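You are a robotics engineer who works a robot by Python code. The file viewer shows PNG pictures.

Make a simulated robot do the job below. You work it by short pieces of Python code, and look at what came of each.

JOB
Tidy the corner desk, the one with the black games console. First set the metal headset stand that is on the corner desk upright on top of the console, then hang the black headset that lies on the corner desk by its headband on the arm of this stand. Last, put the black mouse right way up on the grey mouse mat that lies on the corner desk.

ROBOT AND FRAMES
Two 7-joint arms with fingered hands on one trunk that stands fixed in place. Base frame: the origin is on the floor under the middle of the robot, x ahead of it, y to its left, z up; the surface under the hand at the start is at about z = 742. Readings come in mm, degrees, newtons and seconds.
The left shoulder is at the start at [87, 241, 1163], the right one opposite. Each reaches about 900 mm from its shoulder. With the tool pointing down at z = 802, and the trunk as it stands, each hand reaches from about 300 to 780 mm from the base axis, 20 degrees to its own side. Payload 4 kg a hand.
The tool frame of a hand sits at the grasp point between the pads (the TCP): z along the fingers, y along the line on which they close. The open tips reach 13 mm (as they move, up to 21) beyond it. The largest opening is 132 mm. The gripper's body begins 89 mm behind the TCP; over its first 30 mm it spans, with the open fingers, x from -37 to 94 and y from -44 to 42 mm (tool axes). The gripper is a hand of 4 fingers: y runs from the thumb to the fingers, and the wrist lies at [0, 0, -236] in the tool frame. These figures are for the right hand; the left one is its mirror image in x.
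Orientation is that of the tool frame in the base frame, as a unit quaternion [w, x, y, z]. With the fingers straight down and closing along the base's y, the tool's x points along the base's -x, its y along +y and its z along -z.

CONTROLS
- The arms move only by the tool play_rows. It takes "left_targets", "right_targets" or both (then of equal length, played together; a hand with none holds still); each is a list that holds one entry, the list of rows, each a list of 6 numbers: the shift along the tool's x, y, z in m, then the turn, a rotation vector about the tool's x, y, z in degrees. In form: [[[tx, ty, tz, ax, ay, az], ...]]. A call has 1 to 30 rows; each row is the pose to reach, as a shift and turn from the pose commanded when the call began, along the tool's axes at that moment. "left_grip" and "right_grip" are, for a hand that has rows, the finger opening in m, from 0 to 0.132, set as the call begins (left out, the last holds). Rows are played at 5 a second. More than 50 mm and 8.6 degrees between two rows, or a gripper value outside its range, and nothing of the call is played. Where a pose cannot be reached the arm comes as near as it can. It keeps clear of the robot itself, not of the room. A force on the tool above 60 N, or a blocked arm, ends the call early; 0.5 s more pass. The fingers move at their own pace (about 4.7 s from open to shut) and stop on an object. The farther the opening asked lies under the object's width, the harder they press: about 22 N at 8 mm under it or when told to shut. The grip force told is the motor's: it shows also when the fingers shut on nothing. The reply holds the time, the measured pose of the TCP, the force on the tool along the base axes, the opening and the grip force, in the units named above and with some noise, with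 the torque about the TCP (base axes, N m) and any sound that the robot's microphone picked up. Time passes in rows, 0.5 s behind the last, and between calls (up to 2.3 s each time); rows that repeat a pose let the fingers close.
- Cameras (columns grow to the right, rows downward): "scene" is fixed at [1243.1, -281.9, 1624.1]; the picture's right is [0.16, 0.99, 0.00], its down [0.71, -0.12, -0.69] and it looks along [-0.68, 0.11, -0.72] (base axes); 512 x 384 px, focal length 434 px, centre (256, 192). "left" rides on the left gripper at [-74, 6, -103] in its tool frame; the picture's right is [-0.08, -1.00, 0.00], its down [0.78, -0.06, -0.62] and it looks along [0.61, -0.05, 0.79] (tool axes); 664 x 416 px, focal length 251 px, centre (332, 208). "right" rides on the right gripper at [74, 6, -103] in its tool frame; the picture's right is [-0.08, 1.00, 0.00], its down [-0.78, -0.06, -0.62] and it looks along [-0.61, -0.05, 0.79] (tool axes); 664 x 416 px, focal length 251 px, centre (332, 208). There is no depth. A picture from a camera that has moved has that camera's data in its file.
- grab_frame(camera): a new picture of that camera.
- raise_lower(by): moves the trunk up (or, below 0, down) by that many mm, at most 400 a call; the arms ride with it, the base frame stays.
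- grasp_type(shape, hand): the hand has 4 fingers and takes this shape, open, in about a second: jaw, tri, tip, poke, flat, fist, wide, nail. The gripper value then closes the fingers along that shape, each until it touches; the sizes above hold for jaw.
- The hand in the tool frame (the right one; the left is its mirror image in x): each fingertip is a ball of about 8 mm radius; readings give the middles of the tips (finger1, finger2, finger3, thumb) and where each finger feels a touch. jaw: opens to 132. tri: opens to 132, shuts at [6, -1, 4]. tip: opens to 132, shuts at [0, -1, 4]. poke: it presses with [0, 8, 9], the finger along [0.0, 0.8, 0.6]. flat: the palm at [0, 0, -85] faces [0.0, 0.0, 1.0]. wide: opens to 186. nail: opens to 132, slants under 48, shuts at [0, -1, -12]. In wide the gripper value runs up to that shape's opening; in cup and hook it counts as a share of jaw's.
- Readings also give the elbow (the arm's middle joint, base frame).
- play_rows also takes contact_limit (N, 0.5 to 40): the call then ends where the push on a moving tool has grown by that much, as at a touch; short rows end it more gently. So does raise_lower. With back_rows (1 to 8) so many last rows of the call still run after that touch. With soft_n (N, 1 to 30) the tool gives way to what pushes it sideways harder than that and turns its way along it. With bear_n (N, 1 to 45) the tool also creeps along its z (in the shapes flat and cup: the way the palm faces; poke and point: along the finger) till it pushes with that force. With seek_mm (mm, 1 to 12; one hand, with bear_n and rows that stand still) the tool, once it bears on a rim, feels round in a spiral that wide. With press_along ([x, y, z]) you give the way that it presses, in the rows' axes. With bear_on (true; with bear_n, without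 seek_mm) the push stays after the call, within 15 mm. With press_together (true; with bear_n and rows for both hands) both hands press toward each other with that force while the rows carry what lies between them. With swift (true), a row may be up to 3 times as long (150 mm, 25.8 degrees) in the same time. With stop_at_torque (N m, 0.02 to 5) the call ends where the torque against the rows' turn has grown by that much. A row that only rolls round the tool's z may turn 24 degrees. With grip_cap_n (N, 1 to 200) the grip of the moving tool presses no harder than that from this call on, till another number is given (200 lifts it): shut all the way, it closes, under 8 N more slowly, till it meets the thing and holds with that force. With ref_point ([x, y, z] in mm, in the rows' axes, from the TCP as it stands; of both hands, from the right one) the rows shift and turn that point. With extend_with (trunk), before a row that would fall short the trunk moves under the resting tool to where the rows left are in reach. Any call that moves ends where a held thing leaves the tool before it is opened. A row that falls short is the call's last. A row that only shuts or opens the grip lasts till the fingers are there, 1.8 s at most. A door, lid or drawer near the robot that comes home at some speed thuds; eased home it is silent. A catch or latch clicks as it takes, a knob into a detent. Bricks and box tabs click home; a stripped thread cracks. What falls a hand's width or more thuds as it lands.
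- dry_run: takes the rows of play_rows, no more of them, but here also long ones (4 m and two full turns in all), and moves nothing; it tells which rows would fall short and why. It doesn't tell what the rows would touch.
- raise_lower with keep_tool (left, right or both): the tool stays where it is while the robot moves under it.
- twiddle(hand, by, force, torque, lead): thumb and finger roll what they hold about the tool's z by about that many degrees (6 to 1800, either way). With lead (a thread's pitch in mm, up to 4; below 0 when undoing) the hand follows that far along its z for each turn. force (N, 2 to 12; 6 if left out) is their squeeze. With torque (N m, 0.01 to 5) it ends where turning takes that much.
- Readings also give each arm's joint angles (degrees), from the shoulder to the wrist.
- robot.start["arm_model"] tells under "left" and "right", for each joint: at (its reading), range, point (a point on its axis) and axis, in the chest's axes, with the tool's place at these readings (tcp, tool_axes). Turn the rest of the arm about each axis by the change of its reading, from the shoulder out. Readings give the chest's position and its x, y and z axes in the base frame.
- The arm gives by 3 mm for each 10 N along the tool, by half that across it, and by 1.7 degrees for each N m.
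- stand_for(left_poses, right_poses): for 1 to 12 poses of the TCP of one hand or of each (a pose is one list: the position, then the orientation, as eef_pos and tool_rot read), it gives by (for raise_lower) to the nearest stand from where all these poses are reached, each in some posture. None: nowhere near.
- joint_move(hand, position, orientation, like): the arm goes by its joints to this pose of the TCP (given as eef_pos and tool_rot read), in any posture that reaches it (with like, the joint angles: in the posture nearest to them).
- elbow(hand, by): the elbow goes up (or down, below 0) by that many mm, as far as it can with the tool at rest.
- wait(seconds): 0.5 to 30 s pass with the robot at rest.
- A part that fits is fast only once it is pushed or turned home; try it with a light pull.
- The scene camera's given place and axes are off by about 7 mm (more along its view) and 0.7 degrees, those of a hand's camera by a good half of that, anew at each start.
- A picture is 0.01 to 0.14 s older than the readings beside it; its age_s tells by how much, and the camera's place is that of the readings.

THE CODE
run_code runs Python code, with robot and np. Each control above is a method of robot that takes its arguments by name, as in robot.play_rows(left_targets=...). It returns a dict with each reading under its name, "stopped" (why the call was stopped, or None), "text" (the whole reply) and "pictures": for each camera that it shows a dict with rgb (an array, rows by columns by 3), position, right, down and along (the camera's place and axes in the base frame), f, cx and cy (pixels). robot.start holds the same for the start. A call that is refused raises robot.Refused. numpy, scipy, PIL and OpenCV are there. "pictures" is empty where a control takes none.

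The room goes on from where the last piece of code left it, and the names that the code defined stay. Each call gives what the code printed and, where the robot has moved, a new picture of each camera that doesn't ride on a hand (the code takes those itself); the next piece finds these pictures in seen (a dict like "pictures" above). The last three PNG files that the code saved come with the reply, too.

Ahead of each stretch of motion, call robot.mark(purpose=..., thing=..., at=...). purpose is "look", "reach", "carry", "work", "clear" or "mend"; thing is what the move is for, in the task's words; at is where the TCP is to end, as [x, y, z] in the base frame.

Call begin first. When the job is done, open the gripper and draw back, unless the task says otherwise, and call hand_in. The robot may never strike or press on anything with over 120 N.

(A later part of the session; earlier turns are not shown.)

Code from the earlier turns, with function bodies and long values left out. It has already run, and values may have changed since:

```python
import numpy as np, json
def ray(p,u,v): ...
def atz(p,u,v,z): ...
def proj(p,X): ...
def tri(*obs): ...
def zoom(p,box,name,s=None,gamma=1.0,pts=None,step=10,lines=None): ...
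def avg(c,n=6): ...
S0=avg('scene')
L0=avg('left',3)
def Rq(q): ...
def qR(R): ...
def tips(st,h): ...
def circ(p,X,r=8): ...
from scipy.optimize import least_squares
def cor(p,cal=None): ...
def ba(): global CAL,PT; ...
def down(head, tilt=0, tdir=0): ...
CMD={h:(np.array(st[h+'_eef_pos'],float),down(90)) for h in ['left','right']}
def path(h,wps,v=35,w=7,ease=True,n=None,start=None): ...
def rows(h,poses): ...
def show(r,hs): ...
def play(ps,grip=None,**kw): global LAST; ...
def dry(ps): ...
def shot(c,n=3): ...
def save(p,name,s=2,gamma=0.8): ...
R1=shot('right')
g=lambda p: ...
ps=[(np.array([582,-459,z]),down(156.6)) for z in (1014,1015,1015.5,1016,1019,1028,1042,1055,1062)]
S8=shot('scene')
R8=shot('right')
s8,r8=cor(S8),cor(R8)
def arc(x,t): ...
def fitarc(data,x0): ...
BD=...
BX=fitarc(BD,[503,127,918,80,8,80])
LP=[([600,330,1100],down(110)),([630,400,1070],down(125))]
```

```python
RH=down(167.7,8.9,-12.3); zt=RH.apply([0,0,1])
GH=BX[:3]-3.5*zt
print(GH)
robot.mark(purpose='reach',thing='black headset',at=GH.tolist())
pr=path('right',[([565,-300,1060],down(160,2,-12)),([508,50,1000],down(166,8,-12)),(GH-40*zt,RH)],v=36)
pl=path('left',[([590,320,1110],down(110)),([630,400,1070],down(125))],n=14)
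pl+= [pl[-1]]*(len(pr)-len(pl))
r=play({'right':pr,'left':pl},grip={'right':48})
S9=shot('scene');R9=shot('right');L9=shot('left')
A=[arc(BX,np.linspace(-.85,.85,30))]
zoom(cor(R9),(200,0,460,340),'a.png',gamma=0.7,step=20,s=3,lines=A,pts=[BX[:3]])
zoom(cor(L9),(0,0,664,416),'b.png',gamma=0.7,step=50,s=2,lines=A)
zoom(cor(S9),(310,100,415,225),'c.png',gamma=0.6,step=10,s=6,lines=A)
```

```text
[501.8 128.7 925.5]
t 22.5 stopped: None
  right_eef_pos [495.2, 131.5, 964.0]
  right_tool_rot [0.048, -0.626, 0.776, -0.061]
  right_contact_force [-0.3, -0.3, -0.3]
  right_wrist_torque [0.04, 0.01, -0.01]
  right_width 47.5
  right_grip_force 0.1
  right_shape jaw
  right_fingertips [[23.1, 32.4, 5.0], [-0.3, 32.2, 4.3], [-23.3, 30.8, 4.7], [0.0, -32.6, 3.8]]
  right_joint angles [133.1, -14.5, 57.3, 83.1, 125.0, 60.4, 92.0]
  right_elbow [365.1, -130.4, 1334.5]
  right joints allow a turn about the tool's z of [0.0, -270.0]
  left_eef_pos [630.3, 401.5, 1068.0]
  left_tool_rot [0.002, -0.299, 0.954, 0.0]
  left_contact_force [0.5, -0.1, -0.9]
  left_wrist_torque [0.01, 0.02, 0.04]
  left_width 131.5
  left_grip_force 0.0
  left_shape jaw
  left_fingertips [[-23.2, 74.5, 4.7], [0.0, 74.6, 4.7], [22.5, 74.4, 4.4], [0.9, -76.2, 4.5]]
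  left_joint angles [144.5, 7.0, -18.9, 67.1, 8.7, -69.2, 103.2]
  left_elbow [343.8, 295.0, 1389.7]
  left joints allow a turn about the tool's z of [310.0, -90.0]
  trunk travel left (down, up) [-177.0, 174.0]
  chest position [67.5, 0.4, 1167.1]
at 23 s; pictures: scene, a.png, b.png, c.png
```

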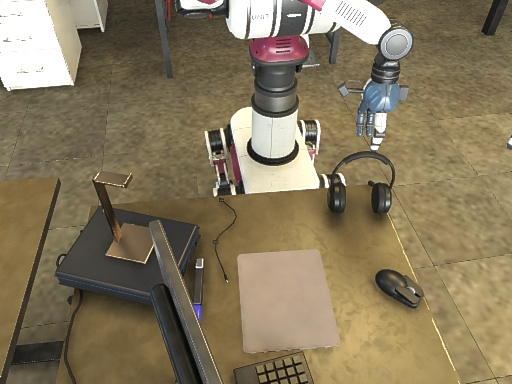

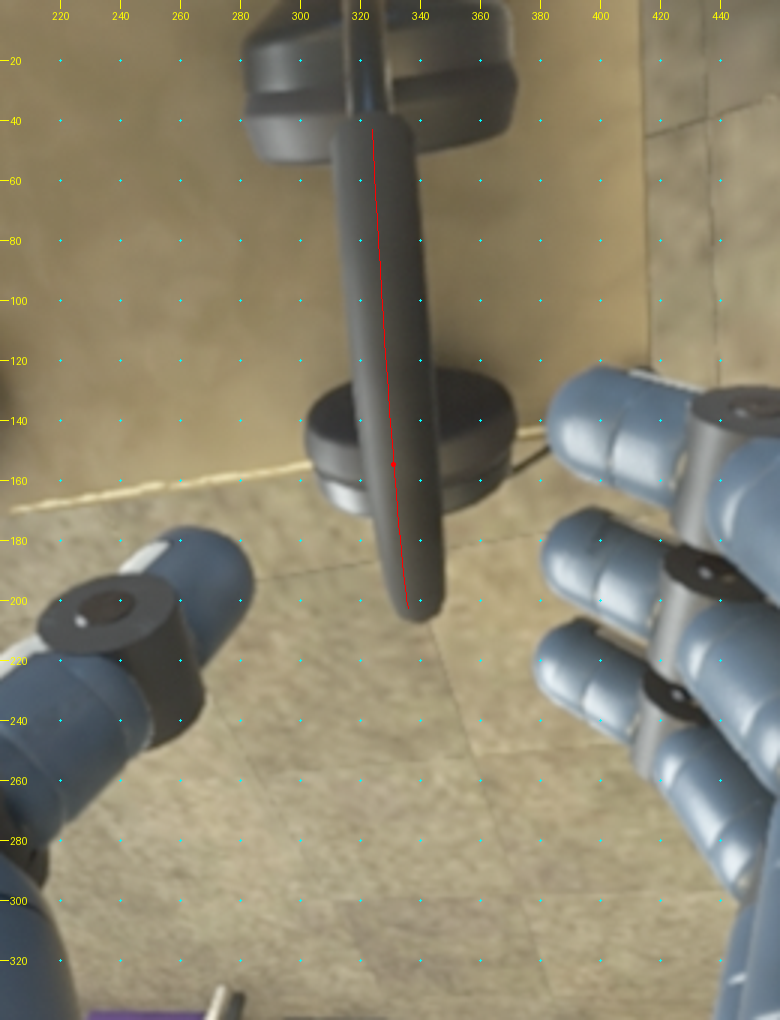

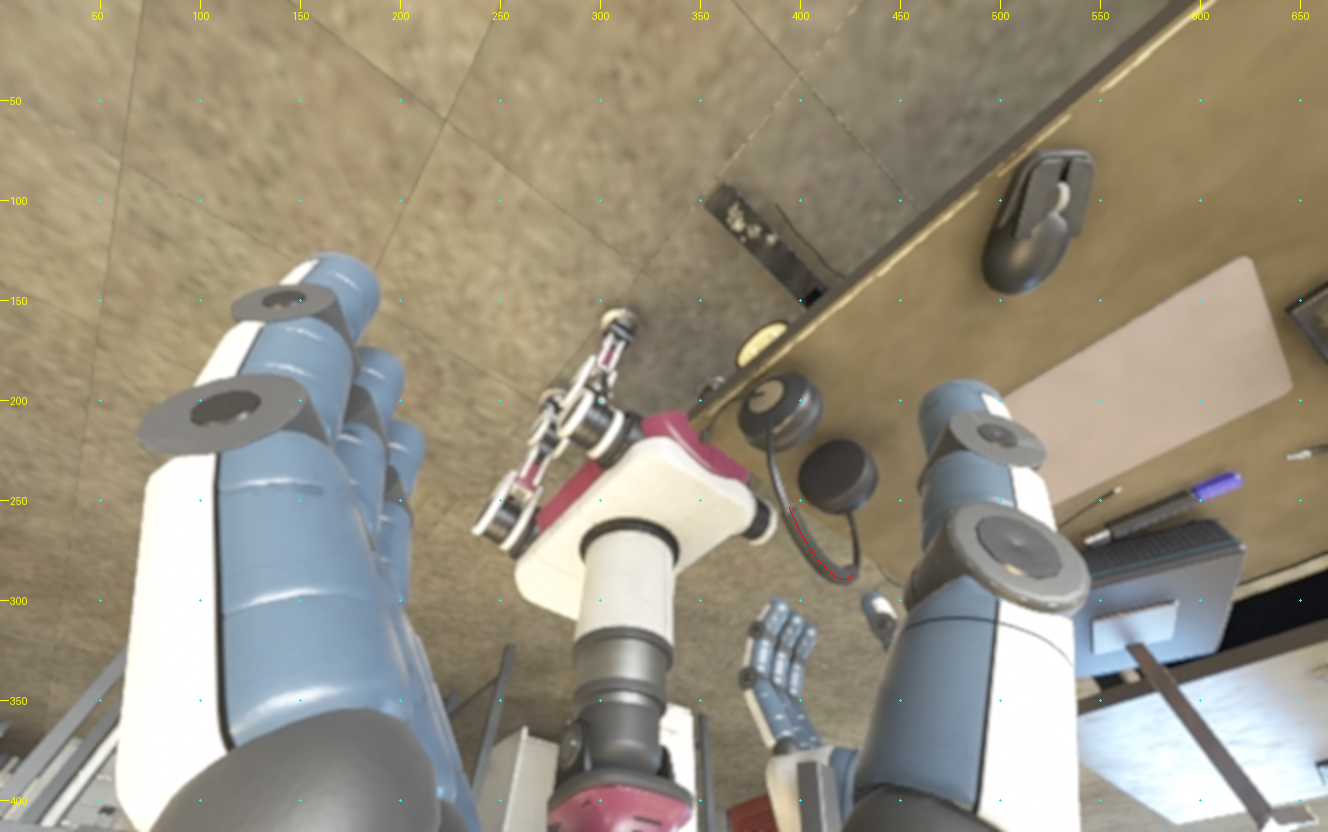

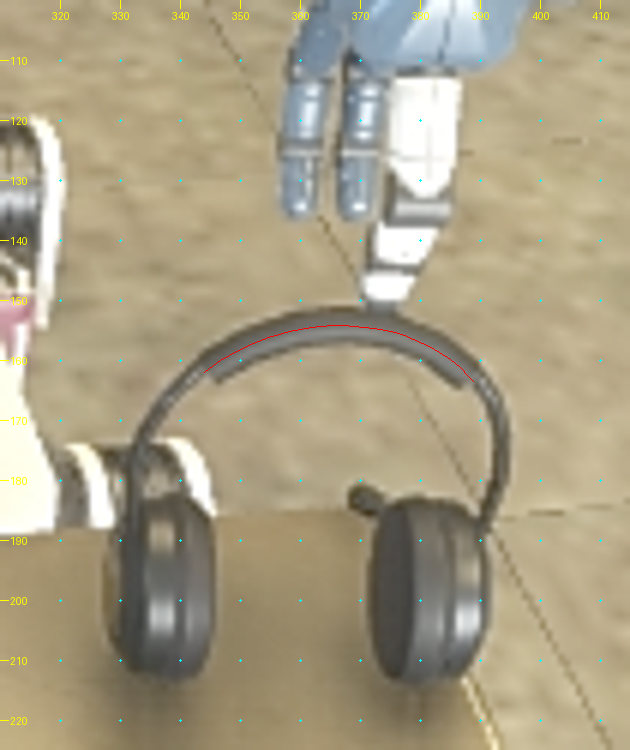

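```python
GH=BX[:3]-3*zt+RH.apply([1.5,1.0,0])
ps=path('right',[(GH,RH)],v=12)
r=play({'right':ps},grip={'right':36})
R10=shot('right');S10=shot('scene');L10=shot('left')
zoom(cor(R10),(200,0,460,340),'a.png',gamma=0.7,step=20,s=3,lines=A,pts=[BX[:3]])
zoom(cor(L10),(340,170,470,340),'b.png',gamma=0.7,step=10,s=5,lines=A,pts=tips(r,'right'))
zoom(cor(S10),(310,100,415,225),'c.png',gamma=0.6,step=10,s=6,lines=A,pts=tips(r,'right'))
```

```text
t 24.1 stopped: None
  right_eef_pos [501.2, 128.7, 922.6]
  right_tool_rot [0.049, -0.627, 0.775, -0.062]
  right_contact_force [0.0, 0.0, -0.3]
  right_wrist_torque [0.02, 0.06, -0.03]
  right_width 35.4
  right_grip_force 0.1
  right_shape jaw
  right_fingertips [[22.7, 26.3, 6.1], [0.1, 26.5, 5.8], [-22.8, 25.7, 4.7], [-0.4, -27.3, 5.2]]
  right_joint angles [128.2, -14.8, 55.7, 83.4, 119.7, 58.1, 94.5]
  right_elbow [379.7, -127.7, 1309.3]
  right joints allow a turn about the tool's z of [0.0, -270.0]
  trunk travel left (down, up) [-177.0, 174.0]
  chest position [66.6, -1.7, 1165.9]
at 24 s; pictures: scene, a.png, b.png, c.png
```

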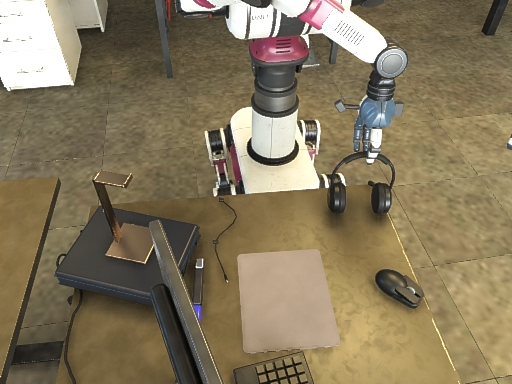

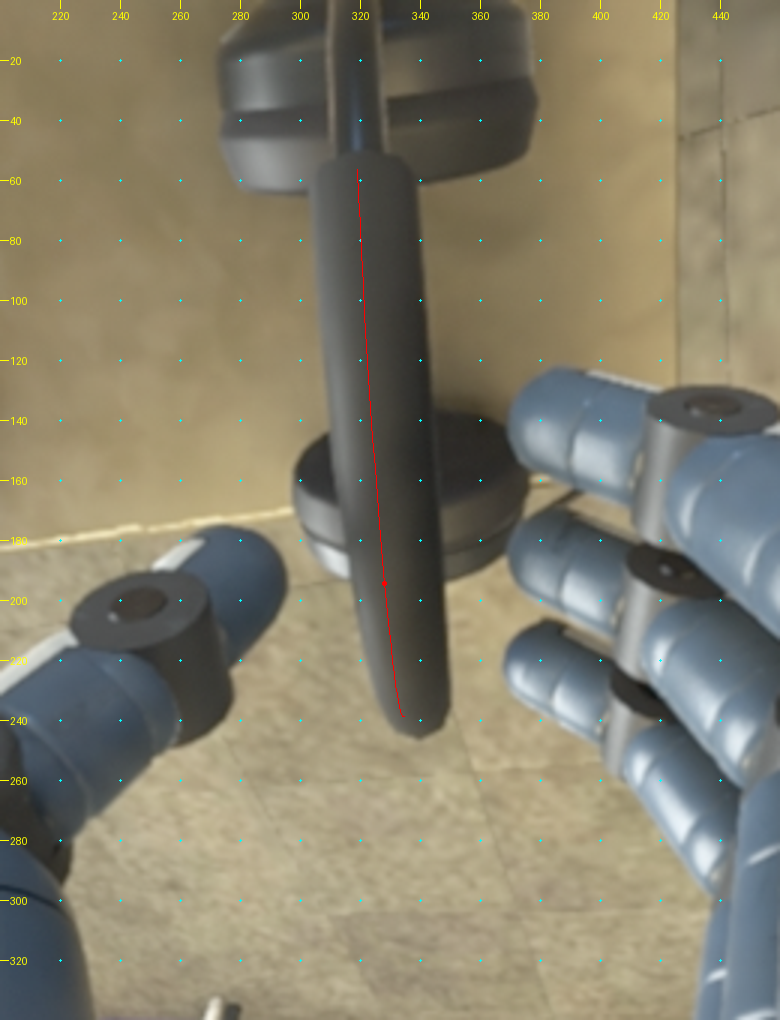

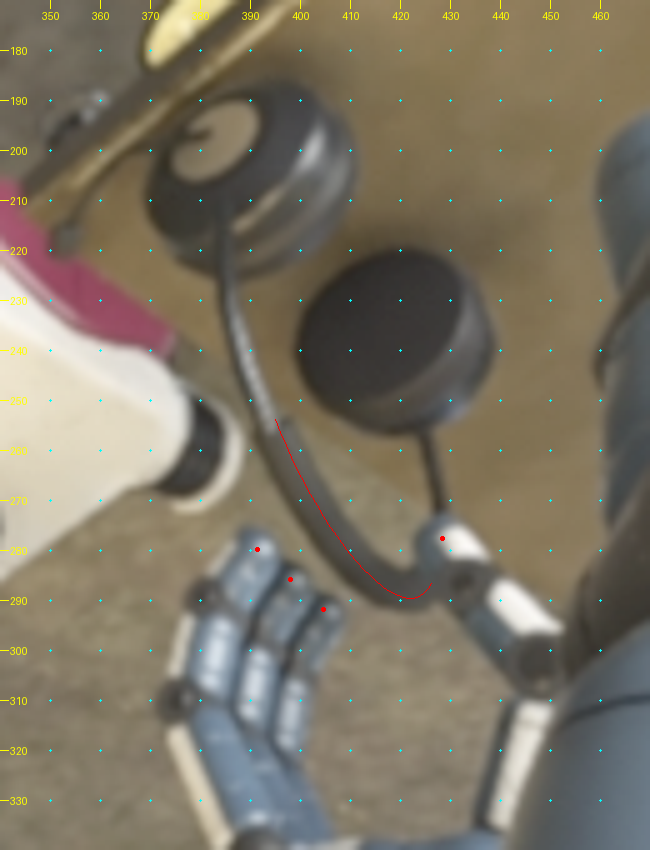

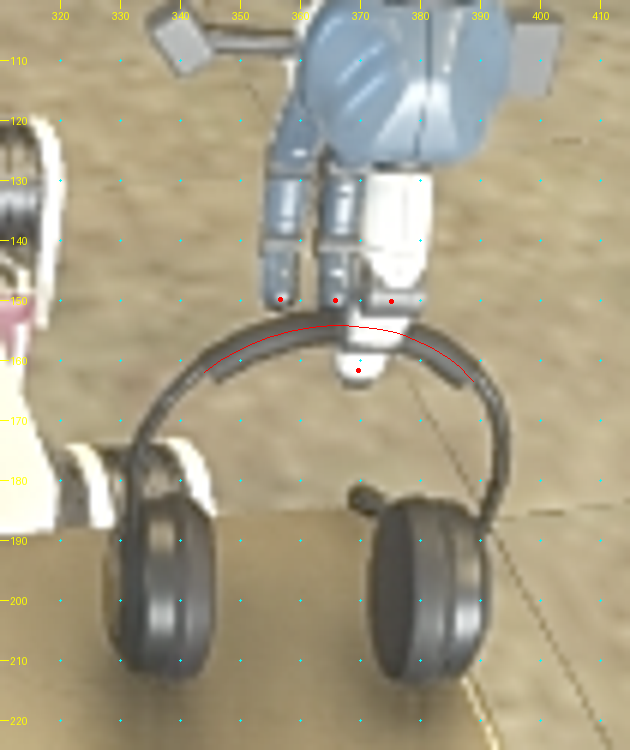

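```python
g2=GH-2*zt
r=play({'right':[(g2,RH)]*5},grip={'right':4})
R11=shot('right');S11=shot('scene');L11=shot('left')
zoom(cor(R11),(200,0,460,340),'a.png',gamma=0.7,step=20,s=3)
zoom(cor(L11),(340,170,470,340),'b.png',gamma=0.7,step=10,s=5,lines=A,pts=tips(r,'right'))
```

```text
t 25.6 stopped: None
  right_eef_pos [500.6, 129.1, 924.7]
  right_tool_rot [0.049, -0.627, 0.775, -0.062]
  right_contact_force [0.2, -0.7, 0.2]
  right_mean force [0.04, 0.17, 0.07]
  right_wrist_torque [-0.01, 0.03, 0.02]
  right_width 13.7
  right_grip_force 21.7
  right_shape jaw
  right_fingertips [[23.5, 14.8, 4.8], [0.8, 14.7, 5.1], [-23.3, 14.6, 5.5], [0.4, -16.4, 4.3]]
  right_touch [[22.8, 8.3, 4.6], [0.5, 8.0, 4.9], [-24.1, 9.1, 5.1], [-0.1, -8.2, 3.5]]
  right_joint angles [128.4, -14.7, 55.9, 83.4, 119.8, 58.2, 94.4]
  right_elbow [377.5, -127.4, 1310.5]
  right joints allow a turn about the tool's z of [0.0, -270.0]
  trunk travel left (down, up) [-177.0, 174.0]
  chest position [66.6, -1.7, 1165.9]
at 26 s; pictures: scene, a.png, b.png
```

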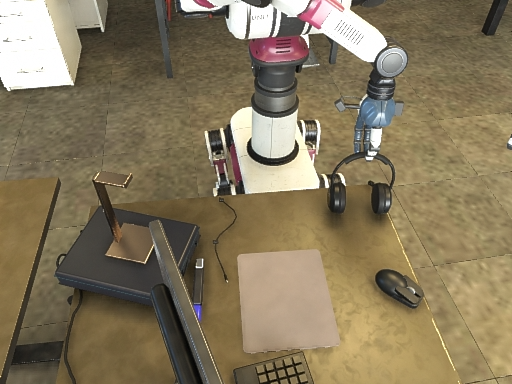

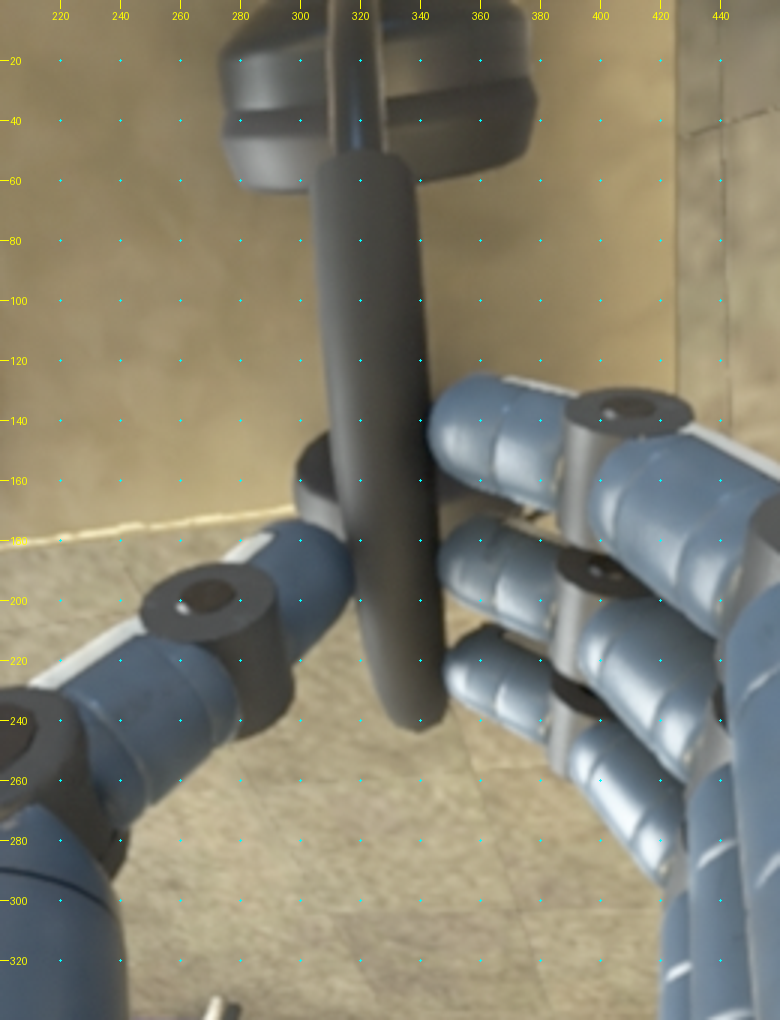

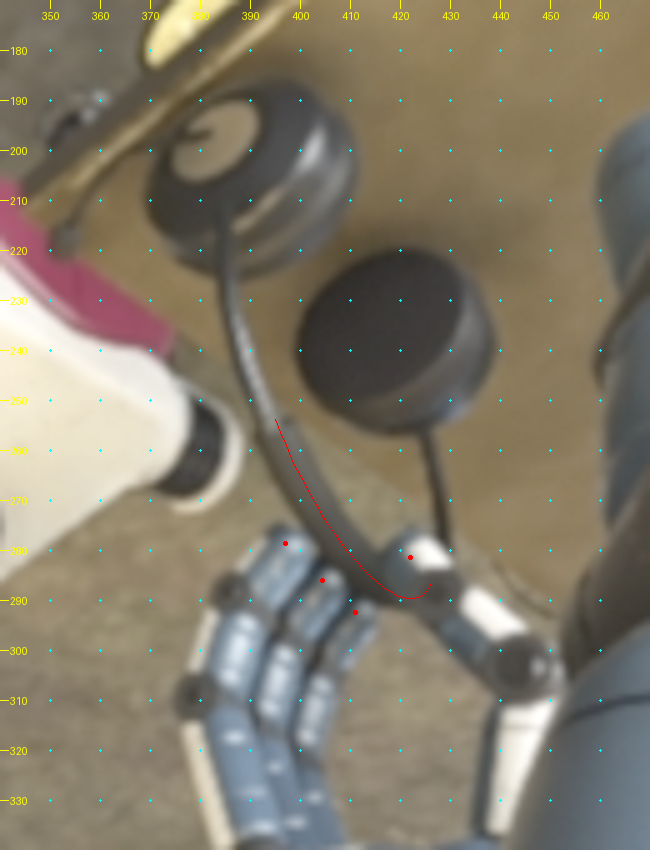

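```python
AD=np.array([np.cos(np.radians(66.6)),np.sin(np.radians(66.6)),0]); HC=np.array([586,-456.7,0])
robot.mark(purpose='carry',thing='black headset',at=[586,-456.7,1028])
ps=path('right',[(g2+[1,-2,28],down(168,7,-12.3)),([525,30,1010],down(185))],v=20,w=5)
r=play({'right':ps})
R12=shot('right');S12=shot('scene')
zoom(cor(R12),(200,0,460,340),'a.png',gamma=0.7,step=20,s=3)
```

```text
t 28.2 stopped: None
  right_eef_pos [525.8, 29.7, 1009.5]
  right_tool_rot [-0.001, 0.736, -0.677, 0.001]
  right_contact_force [0.7, 0.1, -2.7]
  right_wrist_torque [0.0, 0.01, 0.0]
  right_width 12.6
  right_grip_force 21.8
  right_shape jaw
  right_fingertips [[22.7, 14.5, 4.9], [-0.4, 13.9, 5.0], [-22.3, 13.6, 5.0], [0.7, -13.4, 3.4]]
  right_touch [[22.7, 8.3, 5.1], [-0.9, 8.5, 5.3], [-22.8, 9.3, 5.3], [-0.4, -7.0, 2.4]]
  right_joint angles [129.6, 5.1, 63.2, 86.7, 124.2, 71.7, 63.6]
  right_elbow [389.1, -248.2, 1329.2]
  right joints allow a turn about the tool's z of [130.0, -240.0]
  trunk travel left (down, up) [-177.0, 174.0]
  chest position [66.7, -1.7, 1165.9]
at 28 s; pictures: scene, a.png
```

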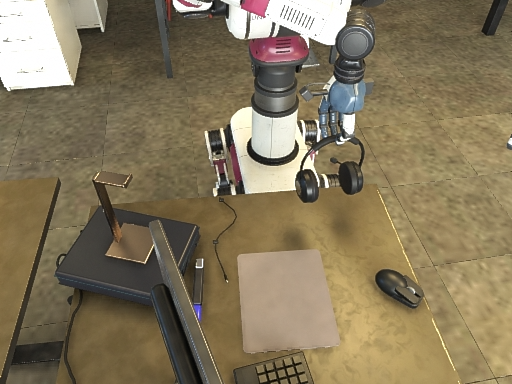

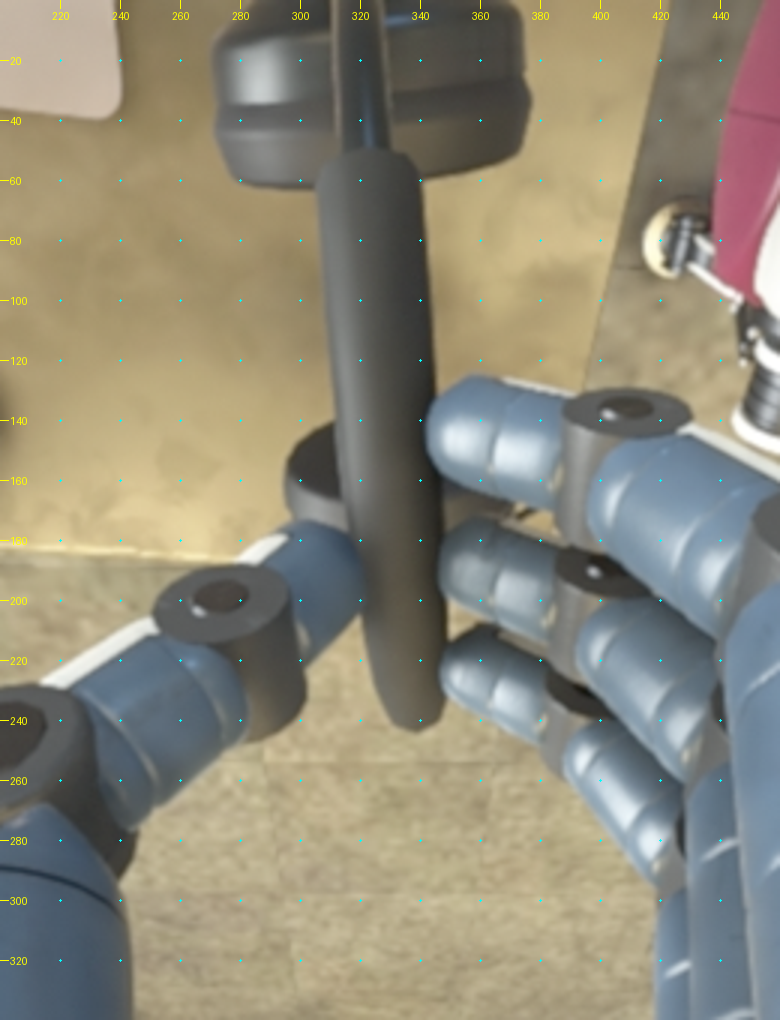

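```python
pre=HC+70*AD+[0,0,1052]
ps=path('right',[([590,-170,1045],down(220)),(HC+150*AD+[-20,8,1052],down(243)),(pre,down(246.6))],v=26,w=5)
print(len(ps)); d=dry({'right':ps})
if 'every row is in reach' in d['text']:
    r=play({'right':ps})
    R13=shot('right');S13=shot('scene')
    ARM=[np.array([[560.3,-479.3,1015],[587.1,-491,1015],[614,-430.6,1015],[614,-430.6,1022.5],[585.8,-418,1022.5],[585.8,-418,1015],[560.3,-479.3,1015]])]
    zoom(cor(R13),(0,0,664,416),'a.png',gamma=0.7,step=50,s=2,lines=ARM)
    zoom(cor(S13),(60,100,220,280),'b.png',gamma=0.6,step=10,s=5,lines=ARM)
```

```text
19
every row is in reach
right fingertips at the last pose, as now bent (base frame): [[630.0, -414.0, 1046.0], [609.0, -405.0, 1046.0], [588.0, -395.0, 1046.0], [620.0, -379.0, 1048.0]]
t 32.4 stopped: None
  right_eef_pos [614.4, -392.5, 1051.7]
  right_tool_rot [0.0, 0.979, -0.203, 0.001]
  right_contact_force [-0.1, 0.1, -2.6]
  right_wrist_torque [-0.03, 0.03, 0.0]
  right_width 13.0
  right_grip_force 22.3
  right_shape jaw
  right_fingertips [[22.7, 14.5, 4.9], [-0.4, 13.9, 5.0], [-22.3, 13.6, 5.0], [0.7, -13.4, 3.4]]
  right_touch [[23.1, 7.8, 4.7], [-0.8, 9.3, 4.8], [-23.3, 9.3, 4.2], [0.6, -7.5, 2.6]]
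  right_joint angles [128.4, 48.6, 61.9, 74.7, 109.8, 90.7, -45.0]
  right_elbow [305.3, -482.0, 1273.9]
  right joints allow a turn about the tool's z of [240.0, -120.0]
  trunk travel left (down, up) [-177.0, 174.0]
  chest position [66.8, -1.8, 1165.9]
at 32 s; pictures: scene, a.png, b.png
```

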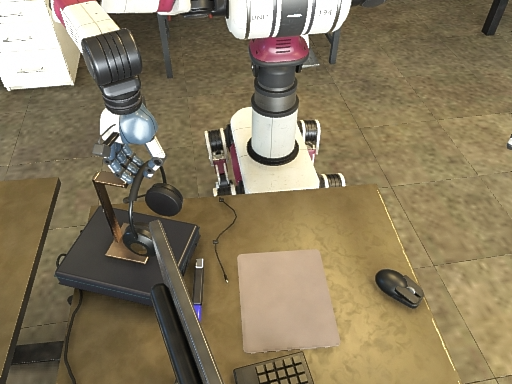

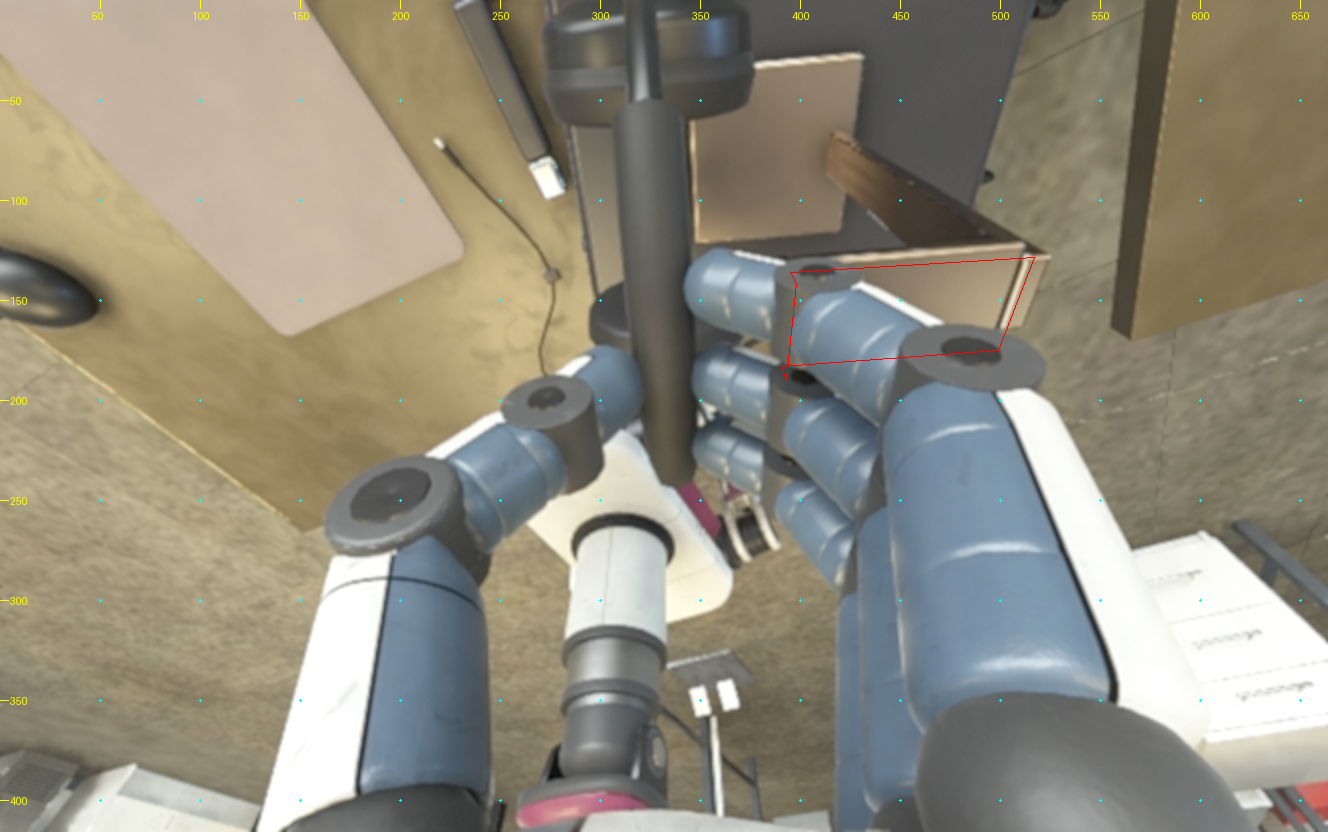

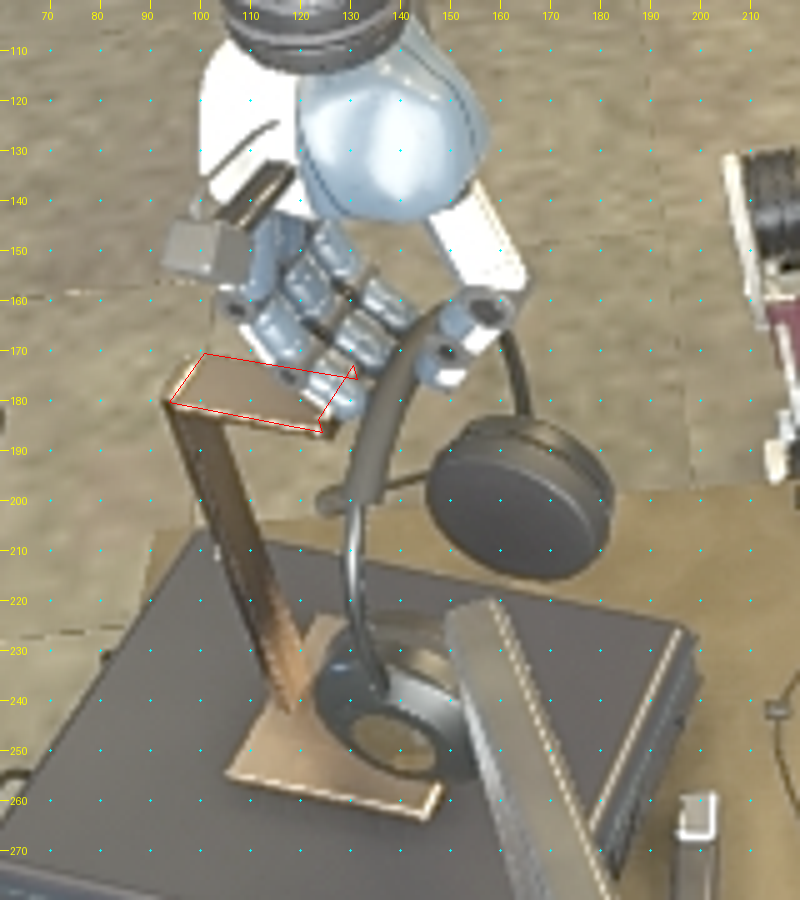

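```python
print(tri((cor(R13),511.5,122),(r8,298.5,107.5),(cor(S13),94.5,180.8)),tri((cor(R13),431,27),(r8,286,44.5),(s8,105,254.5)))
H=HC-3*AD
Rh=down(246.6)
ps=path('right',[(H+12*AD+[0,0,1050],Rh),(H+[0,0,1036],Rh)],v=14)
r=play({'right':ps})
R14=shot('right');S14=shot('scene')
zoom(cor(R14),(180,0,520,300),'a.png',gamma=0.7,step=20,s=3,lines=ARM)
zoom(cor(S14),(60,100,220,280),'b.png',gamma=0.6,step=10,s=5)
```

```text
(array([ 588.3, -490.3, 1012.4]), array([2.3, 0.6, 2. ])) (array([ 614.4, -517.4,  806. ]), array([2.5, 1.4, 1.3]))
t 34.4 stopped: None
  right_eef_pos [585.4, -459.4, 1034.5]
  right_tool_rot [0.0, 0.979, -0.203, 0.0]
  right_contact_force [0.3, 0.3, -2.6]
  right_wrist_torque [-0.02, 0.01, -0.06]
  right_width 13.0
  right_grip_force 21.6
  right_shape jaw
  right_fingertips [[22.7, 14.5, 4.9], [-0.4, 13.9, 5.0], [-22.4, 14.0, 3.9], [0.7, -13.4, 3.4]]
  right_touch [[22.9, 8.0, 5.4], [0.1, 8.0, 4.3], [-23.4, 7.4, 4.0], [-0.3, -8.4, 3.3]]
  right_joint angles [130.0, 57.3, 59.7, 77.3, 106.6, 90.9, -50.8]
  right_elbow [271.3, -515.6, 1260.2]
  right joints allow a turn about the tool's z of [250.0, -120.0]
  trunk travel left (down, up) [-177.0, 174.0]
  chest position [66.8, -1.9, 1165.9]
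at 34 s; pictures: scene, a.png, b.png
```

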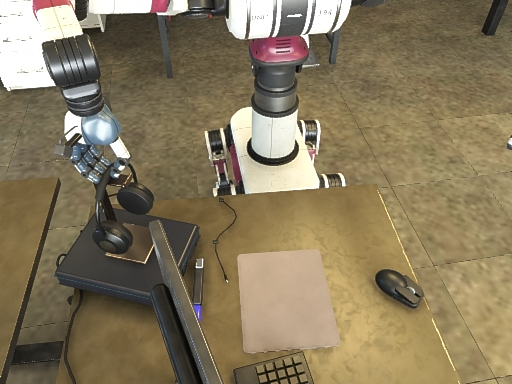

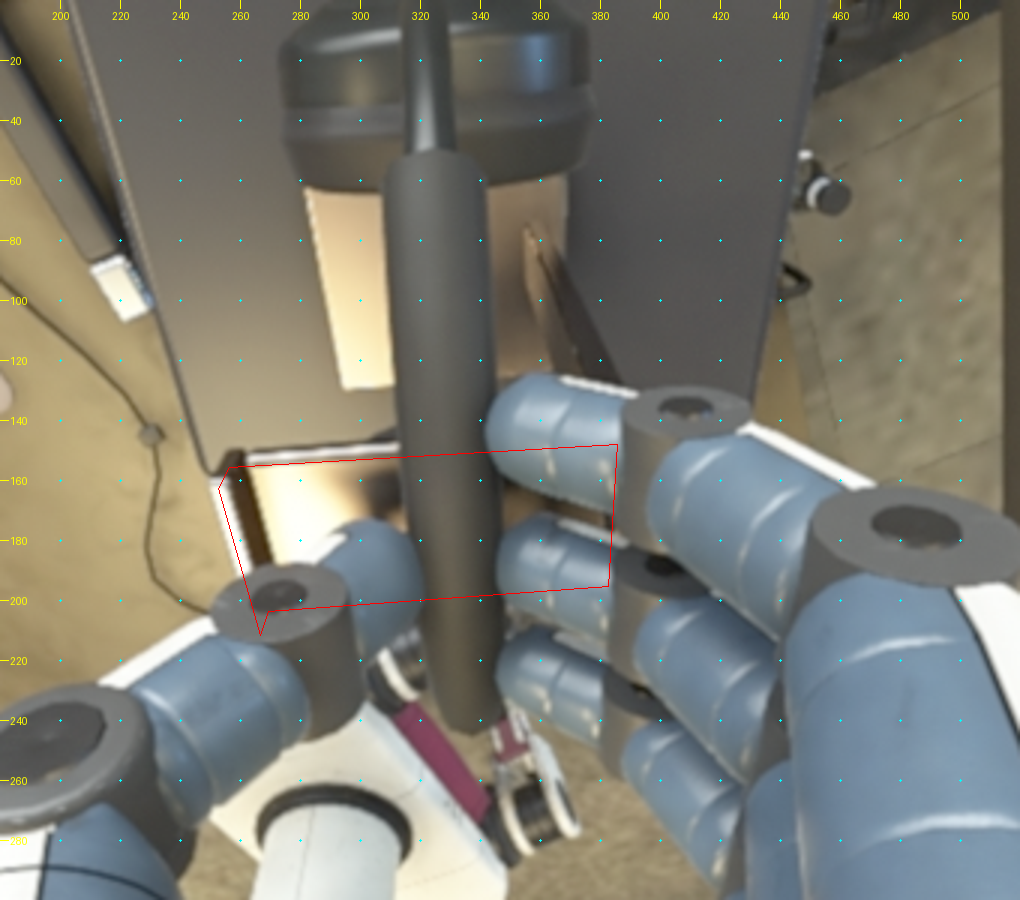

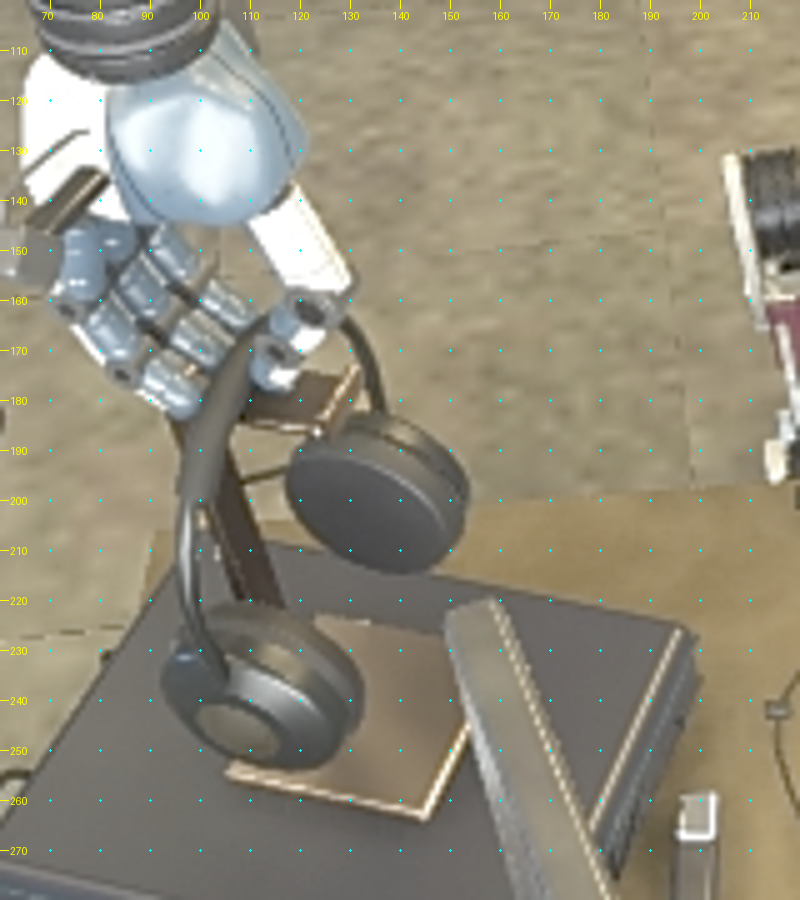

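```python
H2=H+1.5*AD
ps=[(H2+[0,0,z],Rh) for z in (1034,1032,1030.5,1029,1027.5,1026)]
r=play({'right':ps},contact_limit=3)
R15=shot('right');S15=shot('scene')
zoom(cor(R15),(180,0,520,300),'a.png',gamma=0.7,step=20,s=3)
```

```text
t 35.9 stopped: stopped in row 5 (right hand): the force on the tool changed by as much as was asked; the commanded pose now lies on the row's line, as far along as the tool got
  right_eef_pos [586.2, -457.1, 1029.3]
  right_tool_rot [0.001, 0.979, -0.203, 0.001]
  right_contact_force [0.4, 0.8, -2.1]
  right_wrist_torque [-0.01, -0.02, 0.03]
  right_width 13.0
  right_grip_force 21.4
  right_shape jaw
  right_fingertips [[22.7, 14.5, 4.9], [-0.4, 13.9, 5.0], [-23.0, 12.7, 3.5], [0.7, -13.4, 3.4]]
  right_touch [[22.2, 8.0, 4.9], [0.0, 8.4, 4.9], [-23.4, 8.1, 5.3], [-0.3, -8.8, 3.2]]
  right_joint angles [129.5, 57.2, 59.6, 77.5, 106.5, 90.2, -50.5]
  right_elbow [272.8, -514.9, 1255.7]
  right joints allow a turn about the tool's z of [250.0, -120.0]
  trunk travel left (down, up) [-176.0, 175.0]
  chest position [66.8, -1.8, 1165.9]
  stopped in row 5 (right hand) the force on the tool changed by as much as was asked; the commanded pose now lies on the row's line, as far along as the tool got
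at 36 s; pictures: scene, a.png
```

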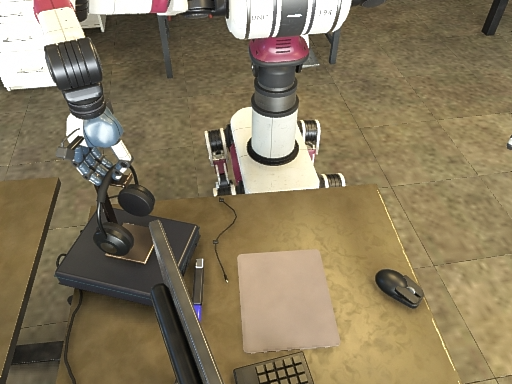

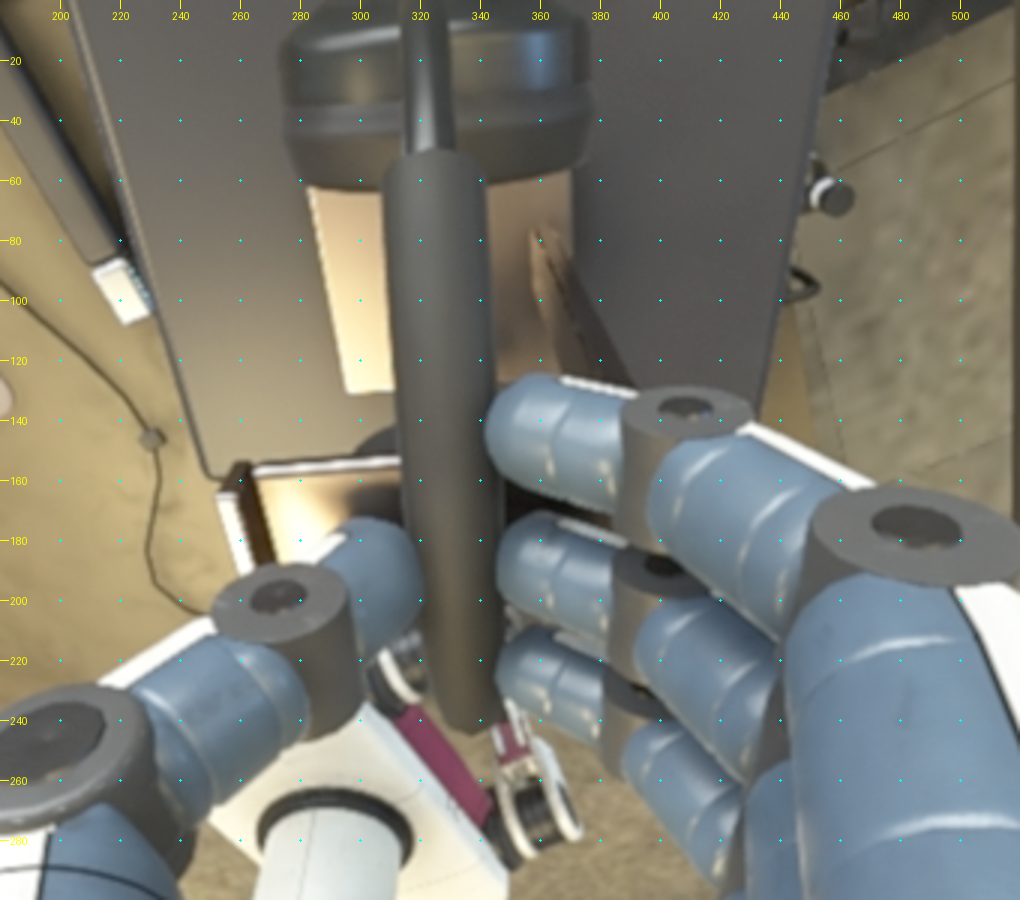

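```python
CMD['right']=(np.array([*H2[:2],1030.0]),Rh)
robot.mark(purpose='clear',thing='black headset',at=[H2[0],H2[1],1075])
r=play({'right':[CMD['right']]*4},grip={'right':27})
R16=shot('right');S16=shot('scene')
zoom(cor(R16),(180,0,520,300),'a.png',gamma=0.7,step=20,s=3)
zoom(cor(S16),(60,100,220,280),'b.png',gamma=0.6,step=10,s=5)
```

```text
t 37.7 stopped: None
  right_eef_pos [586.2, -457.1, 1029.3]
  right_tool_rot [0.0, 0.979, -0.203, 0.001]
  right_contact_force [0.4, -0.1, -0.9]
  right_mean force [-0.06, -0.03, -0.17]
  right_wrist_torque [0.0, 0.01, 0.01]
  right_width 28.2
  right_grip_force 0.1
  right_shape jaw
  right_fingertips [[22.2, 20.7, 5.2], [-0.1, 20.6, 5.4], [-23.1, 20.8, 4.5], [-0.2, -23.9, 3.5]]
  right_joint angles [129.5, 57.2, 59.6, 77.5, 106.6, 90.2, -50.6]
  right_elbow [269.1, -515.4, 1254.6]
  right joints allow a turn about the tool's z of [250.0, -120.0]
  trunk travel left (down, up) [-176.0, 175.0]
  chest position [66.6, -1.7, 1165.9]
at 38 s; pictures: scene, a.png, b.png
```

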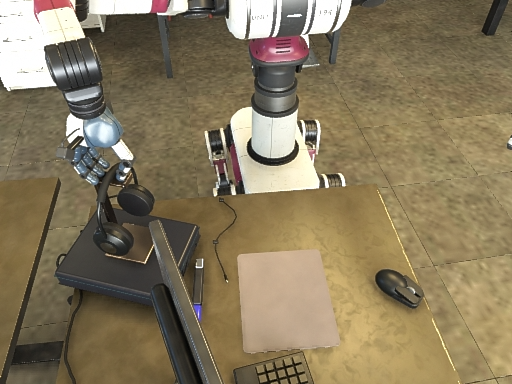

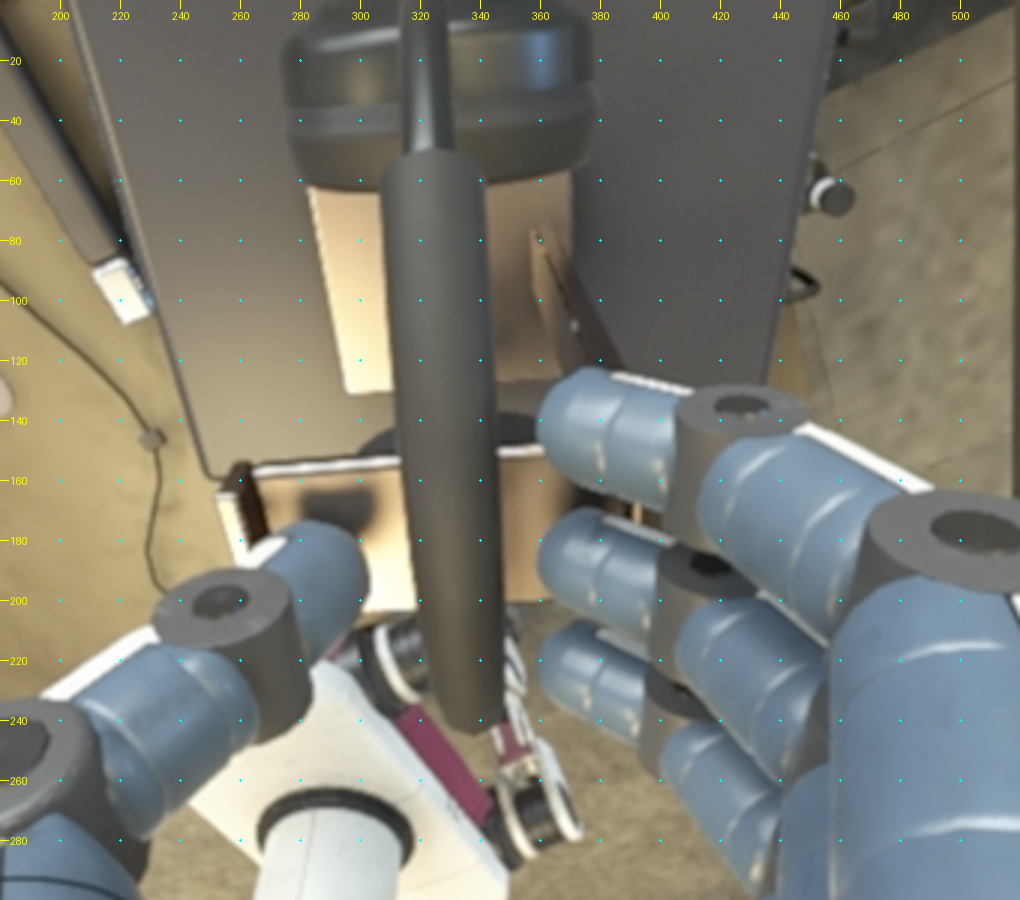

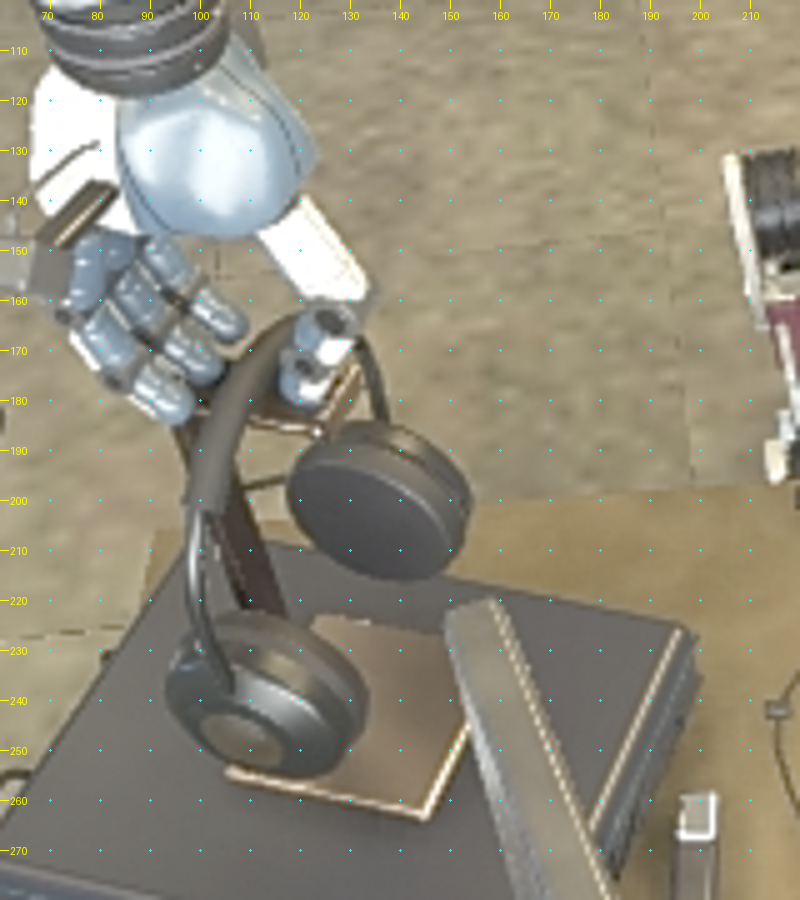

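```python
L16=shot('left',5);S16=shot('scene',5)
zoom(L16,(475,60,565,160),'a.png',gamma=0.55,step=5)
zoom(S16,(365,255,435,315),'b.png',gamma=0.5,step=5,s=12)
zoom(R8,(335,280,395,330),'c.png',gamma=0.5,step=5,s=12)
for tilt in [10,15,20,25]:
    print(tilt,[(P_,robot.stand_for(left_poses=[[*P_,765]+qR(down(90-30,tilt,-30))])['by']) for P_ in [(700,-85),(710,-95),(720,-100),(730,-110),(740,-120)]],'R',robot.stand_for(right_poses=[[768,125,762]+qR(down(130,tilt,40))])['by'])
```

```text
10 [((700, -85), None), ((710, -95), None), ((720, -100), None), ((730, -110), None), ((740, -120), None)] R None
15 [((700, -85), None), ((710, -95), None), ((720, -100), None), ((730, -110), None), ((740, -120), None)] R None
20 [((700, -85), None), ((710, -95), None), ((720, -100), None), ((730, -110), None), ((740, -120), None)] R None
25 [((700, -85), 0.0), ((710, -95), -100.0), ((720, -100), None), ((730, -110), None), ((740, -120), -100.0)] R -100.0
at 38 s; pictures: scene, a.png, b.png, c.png
```

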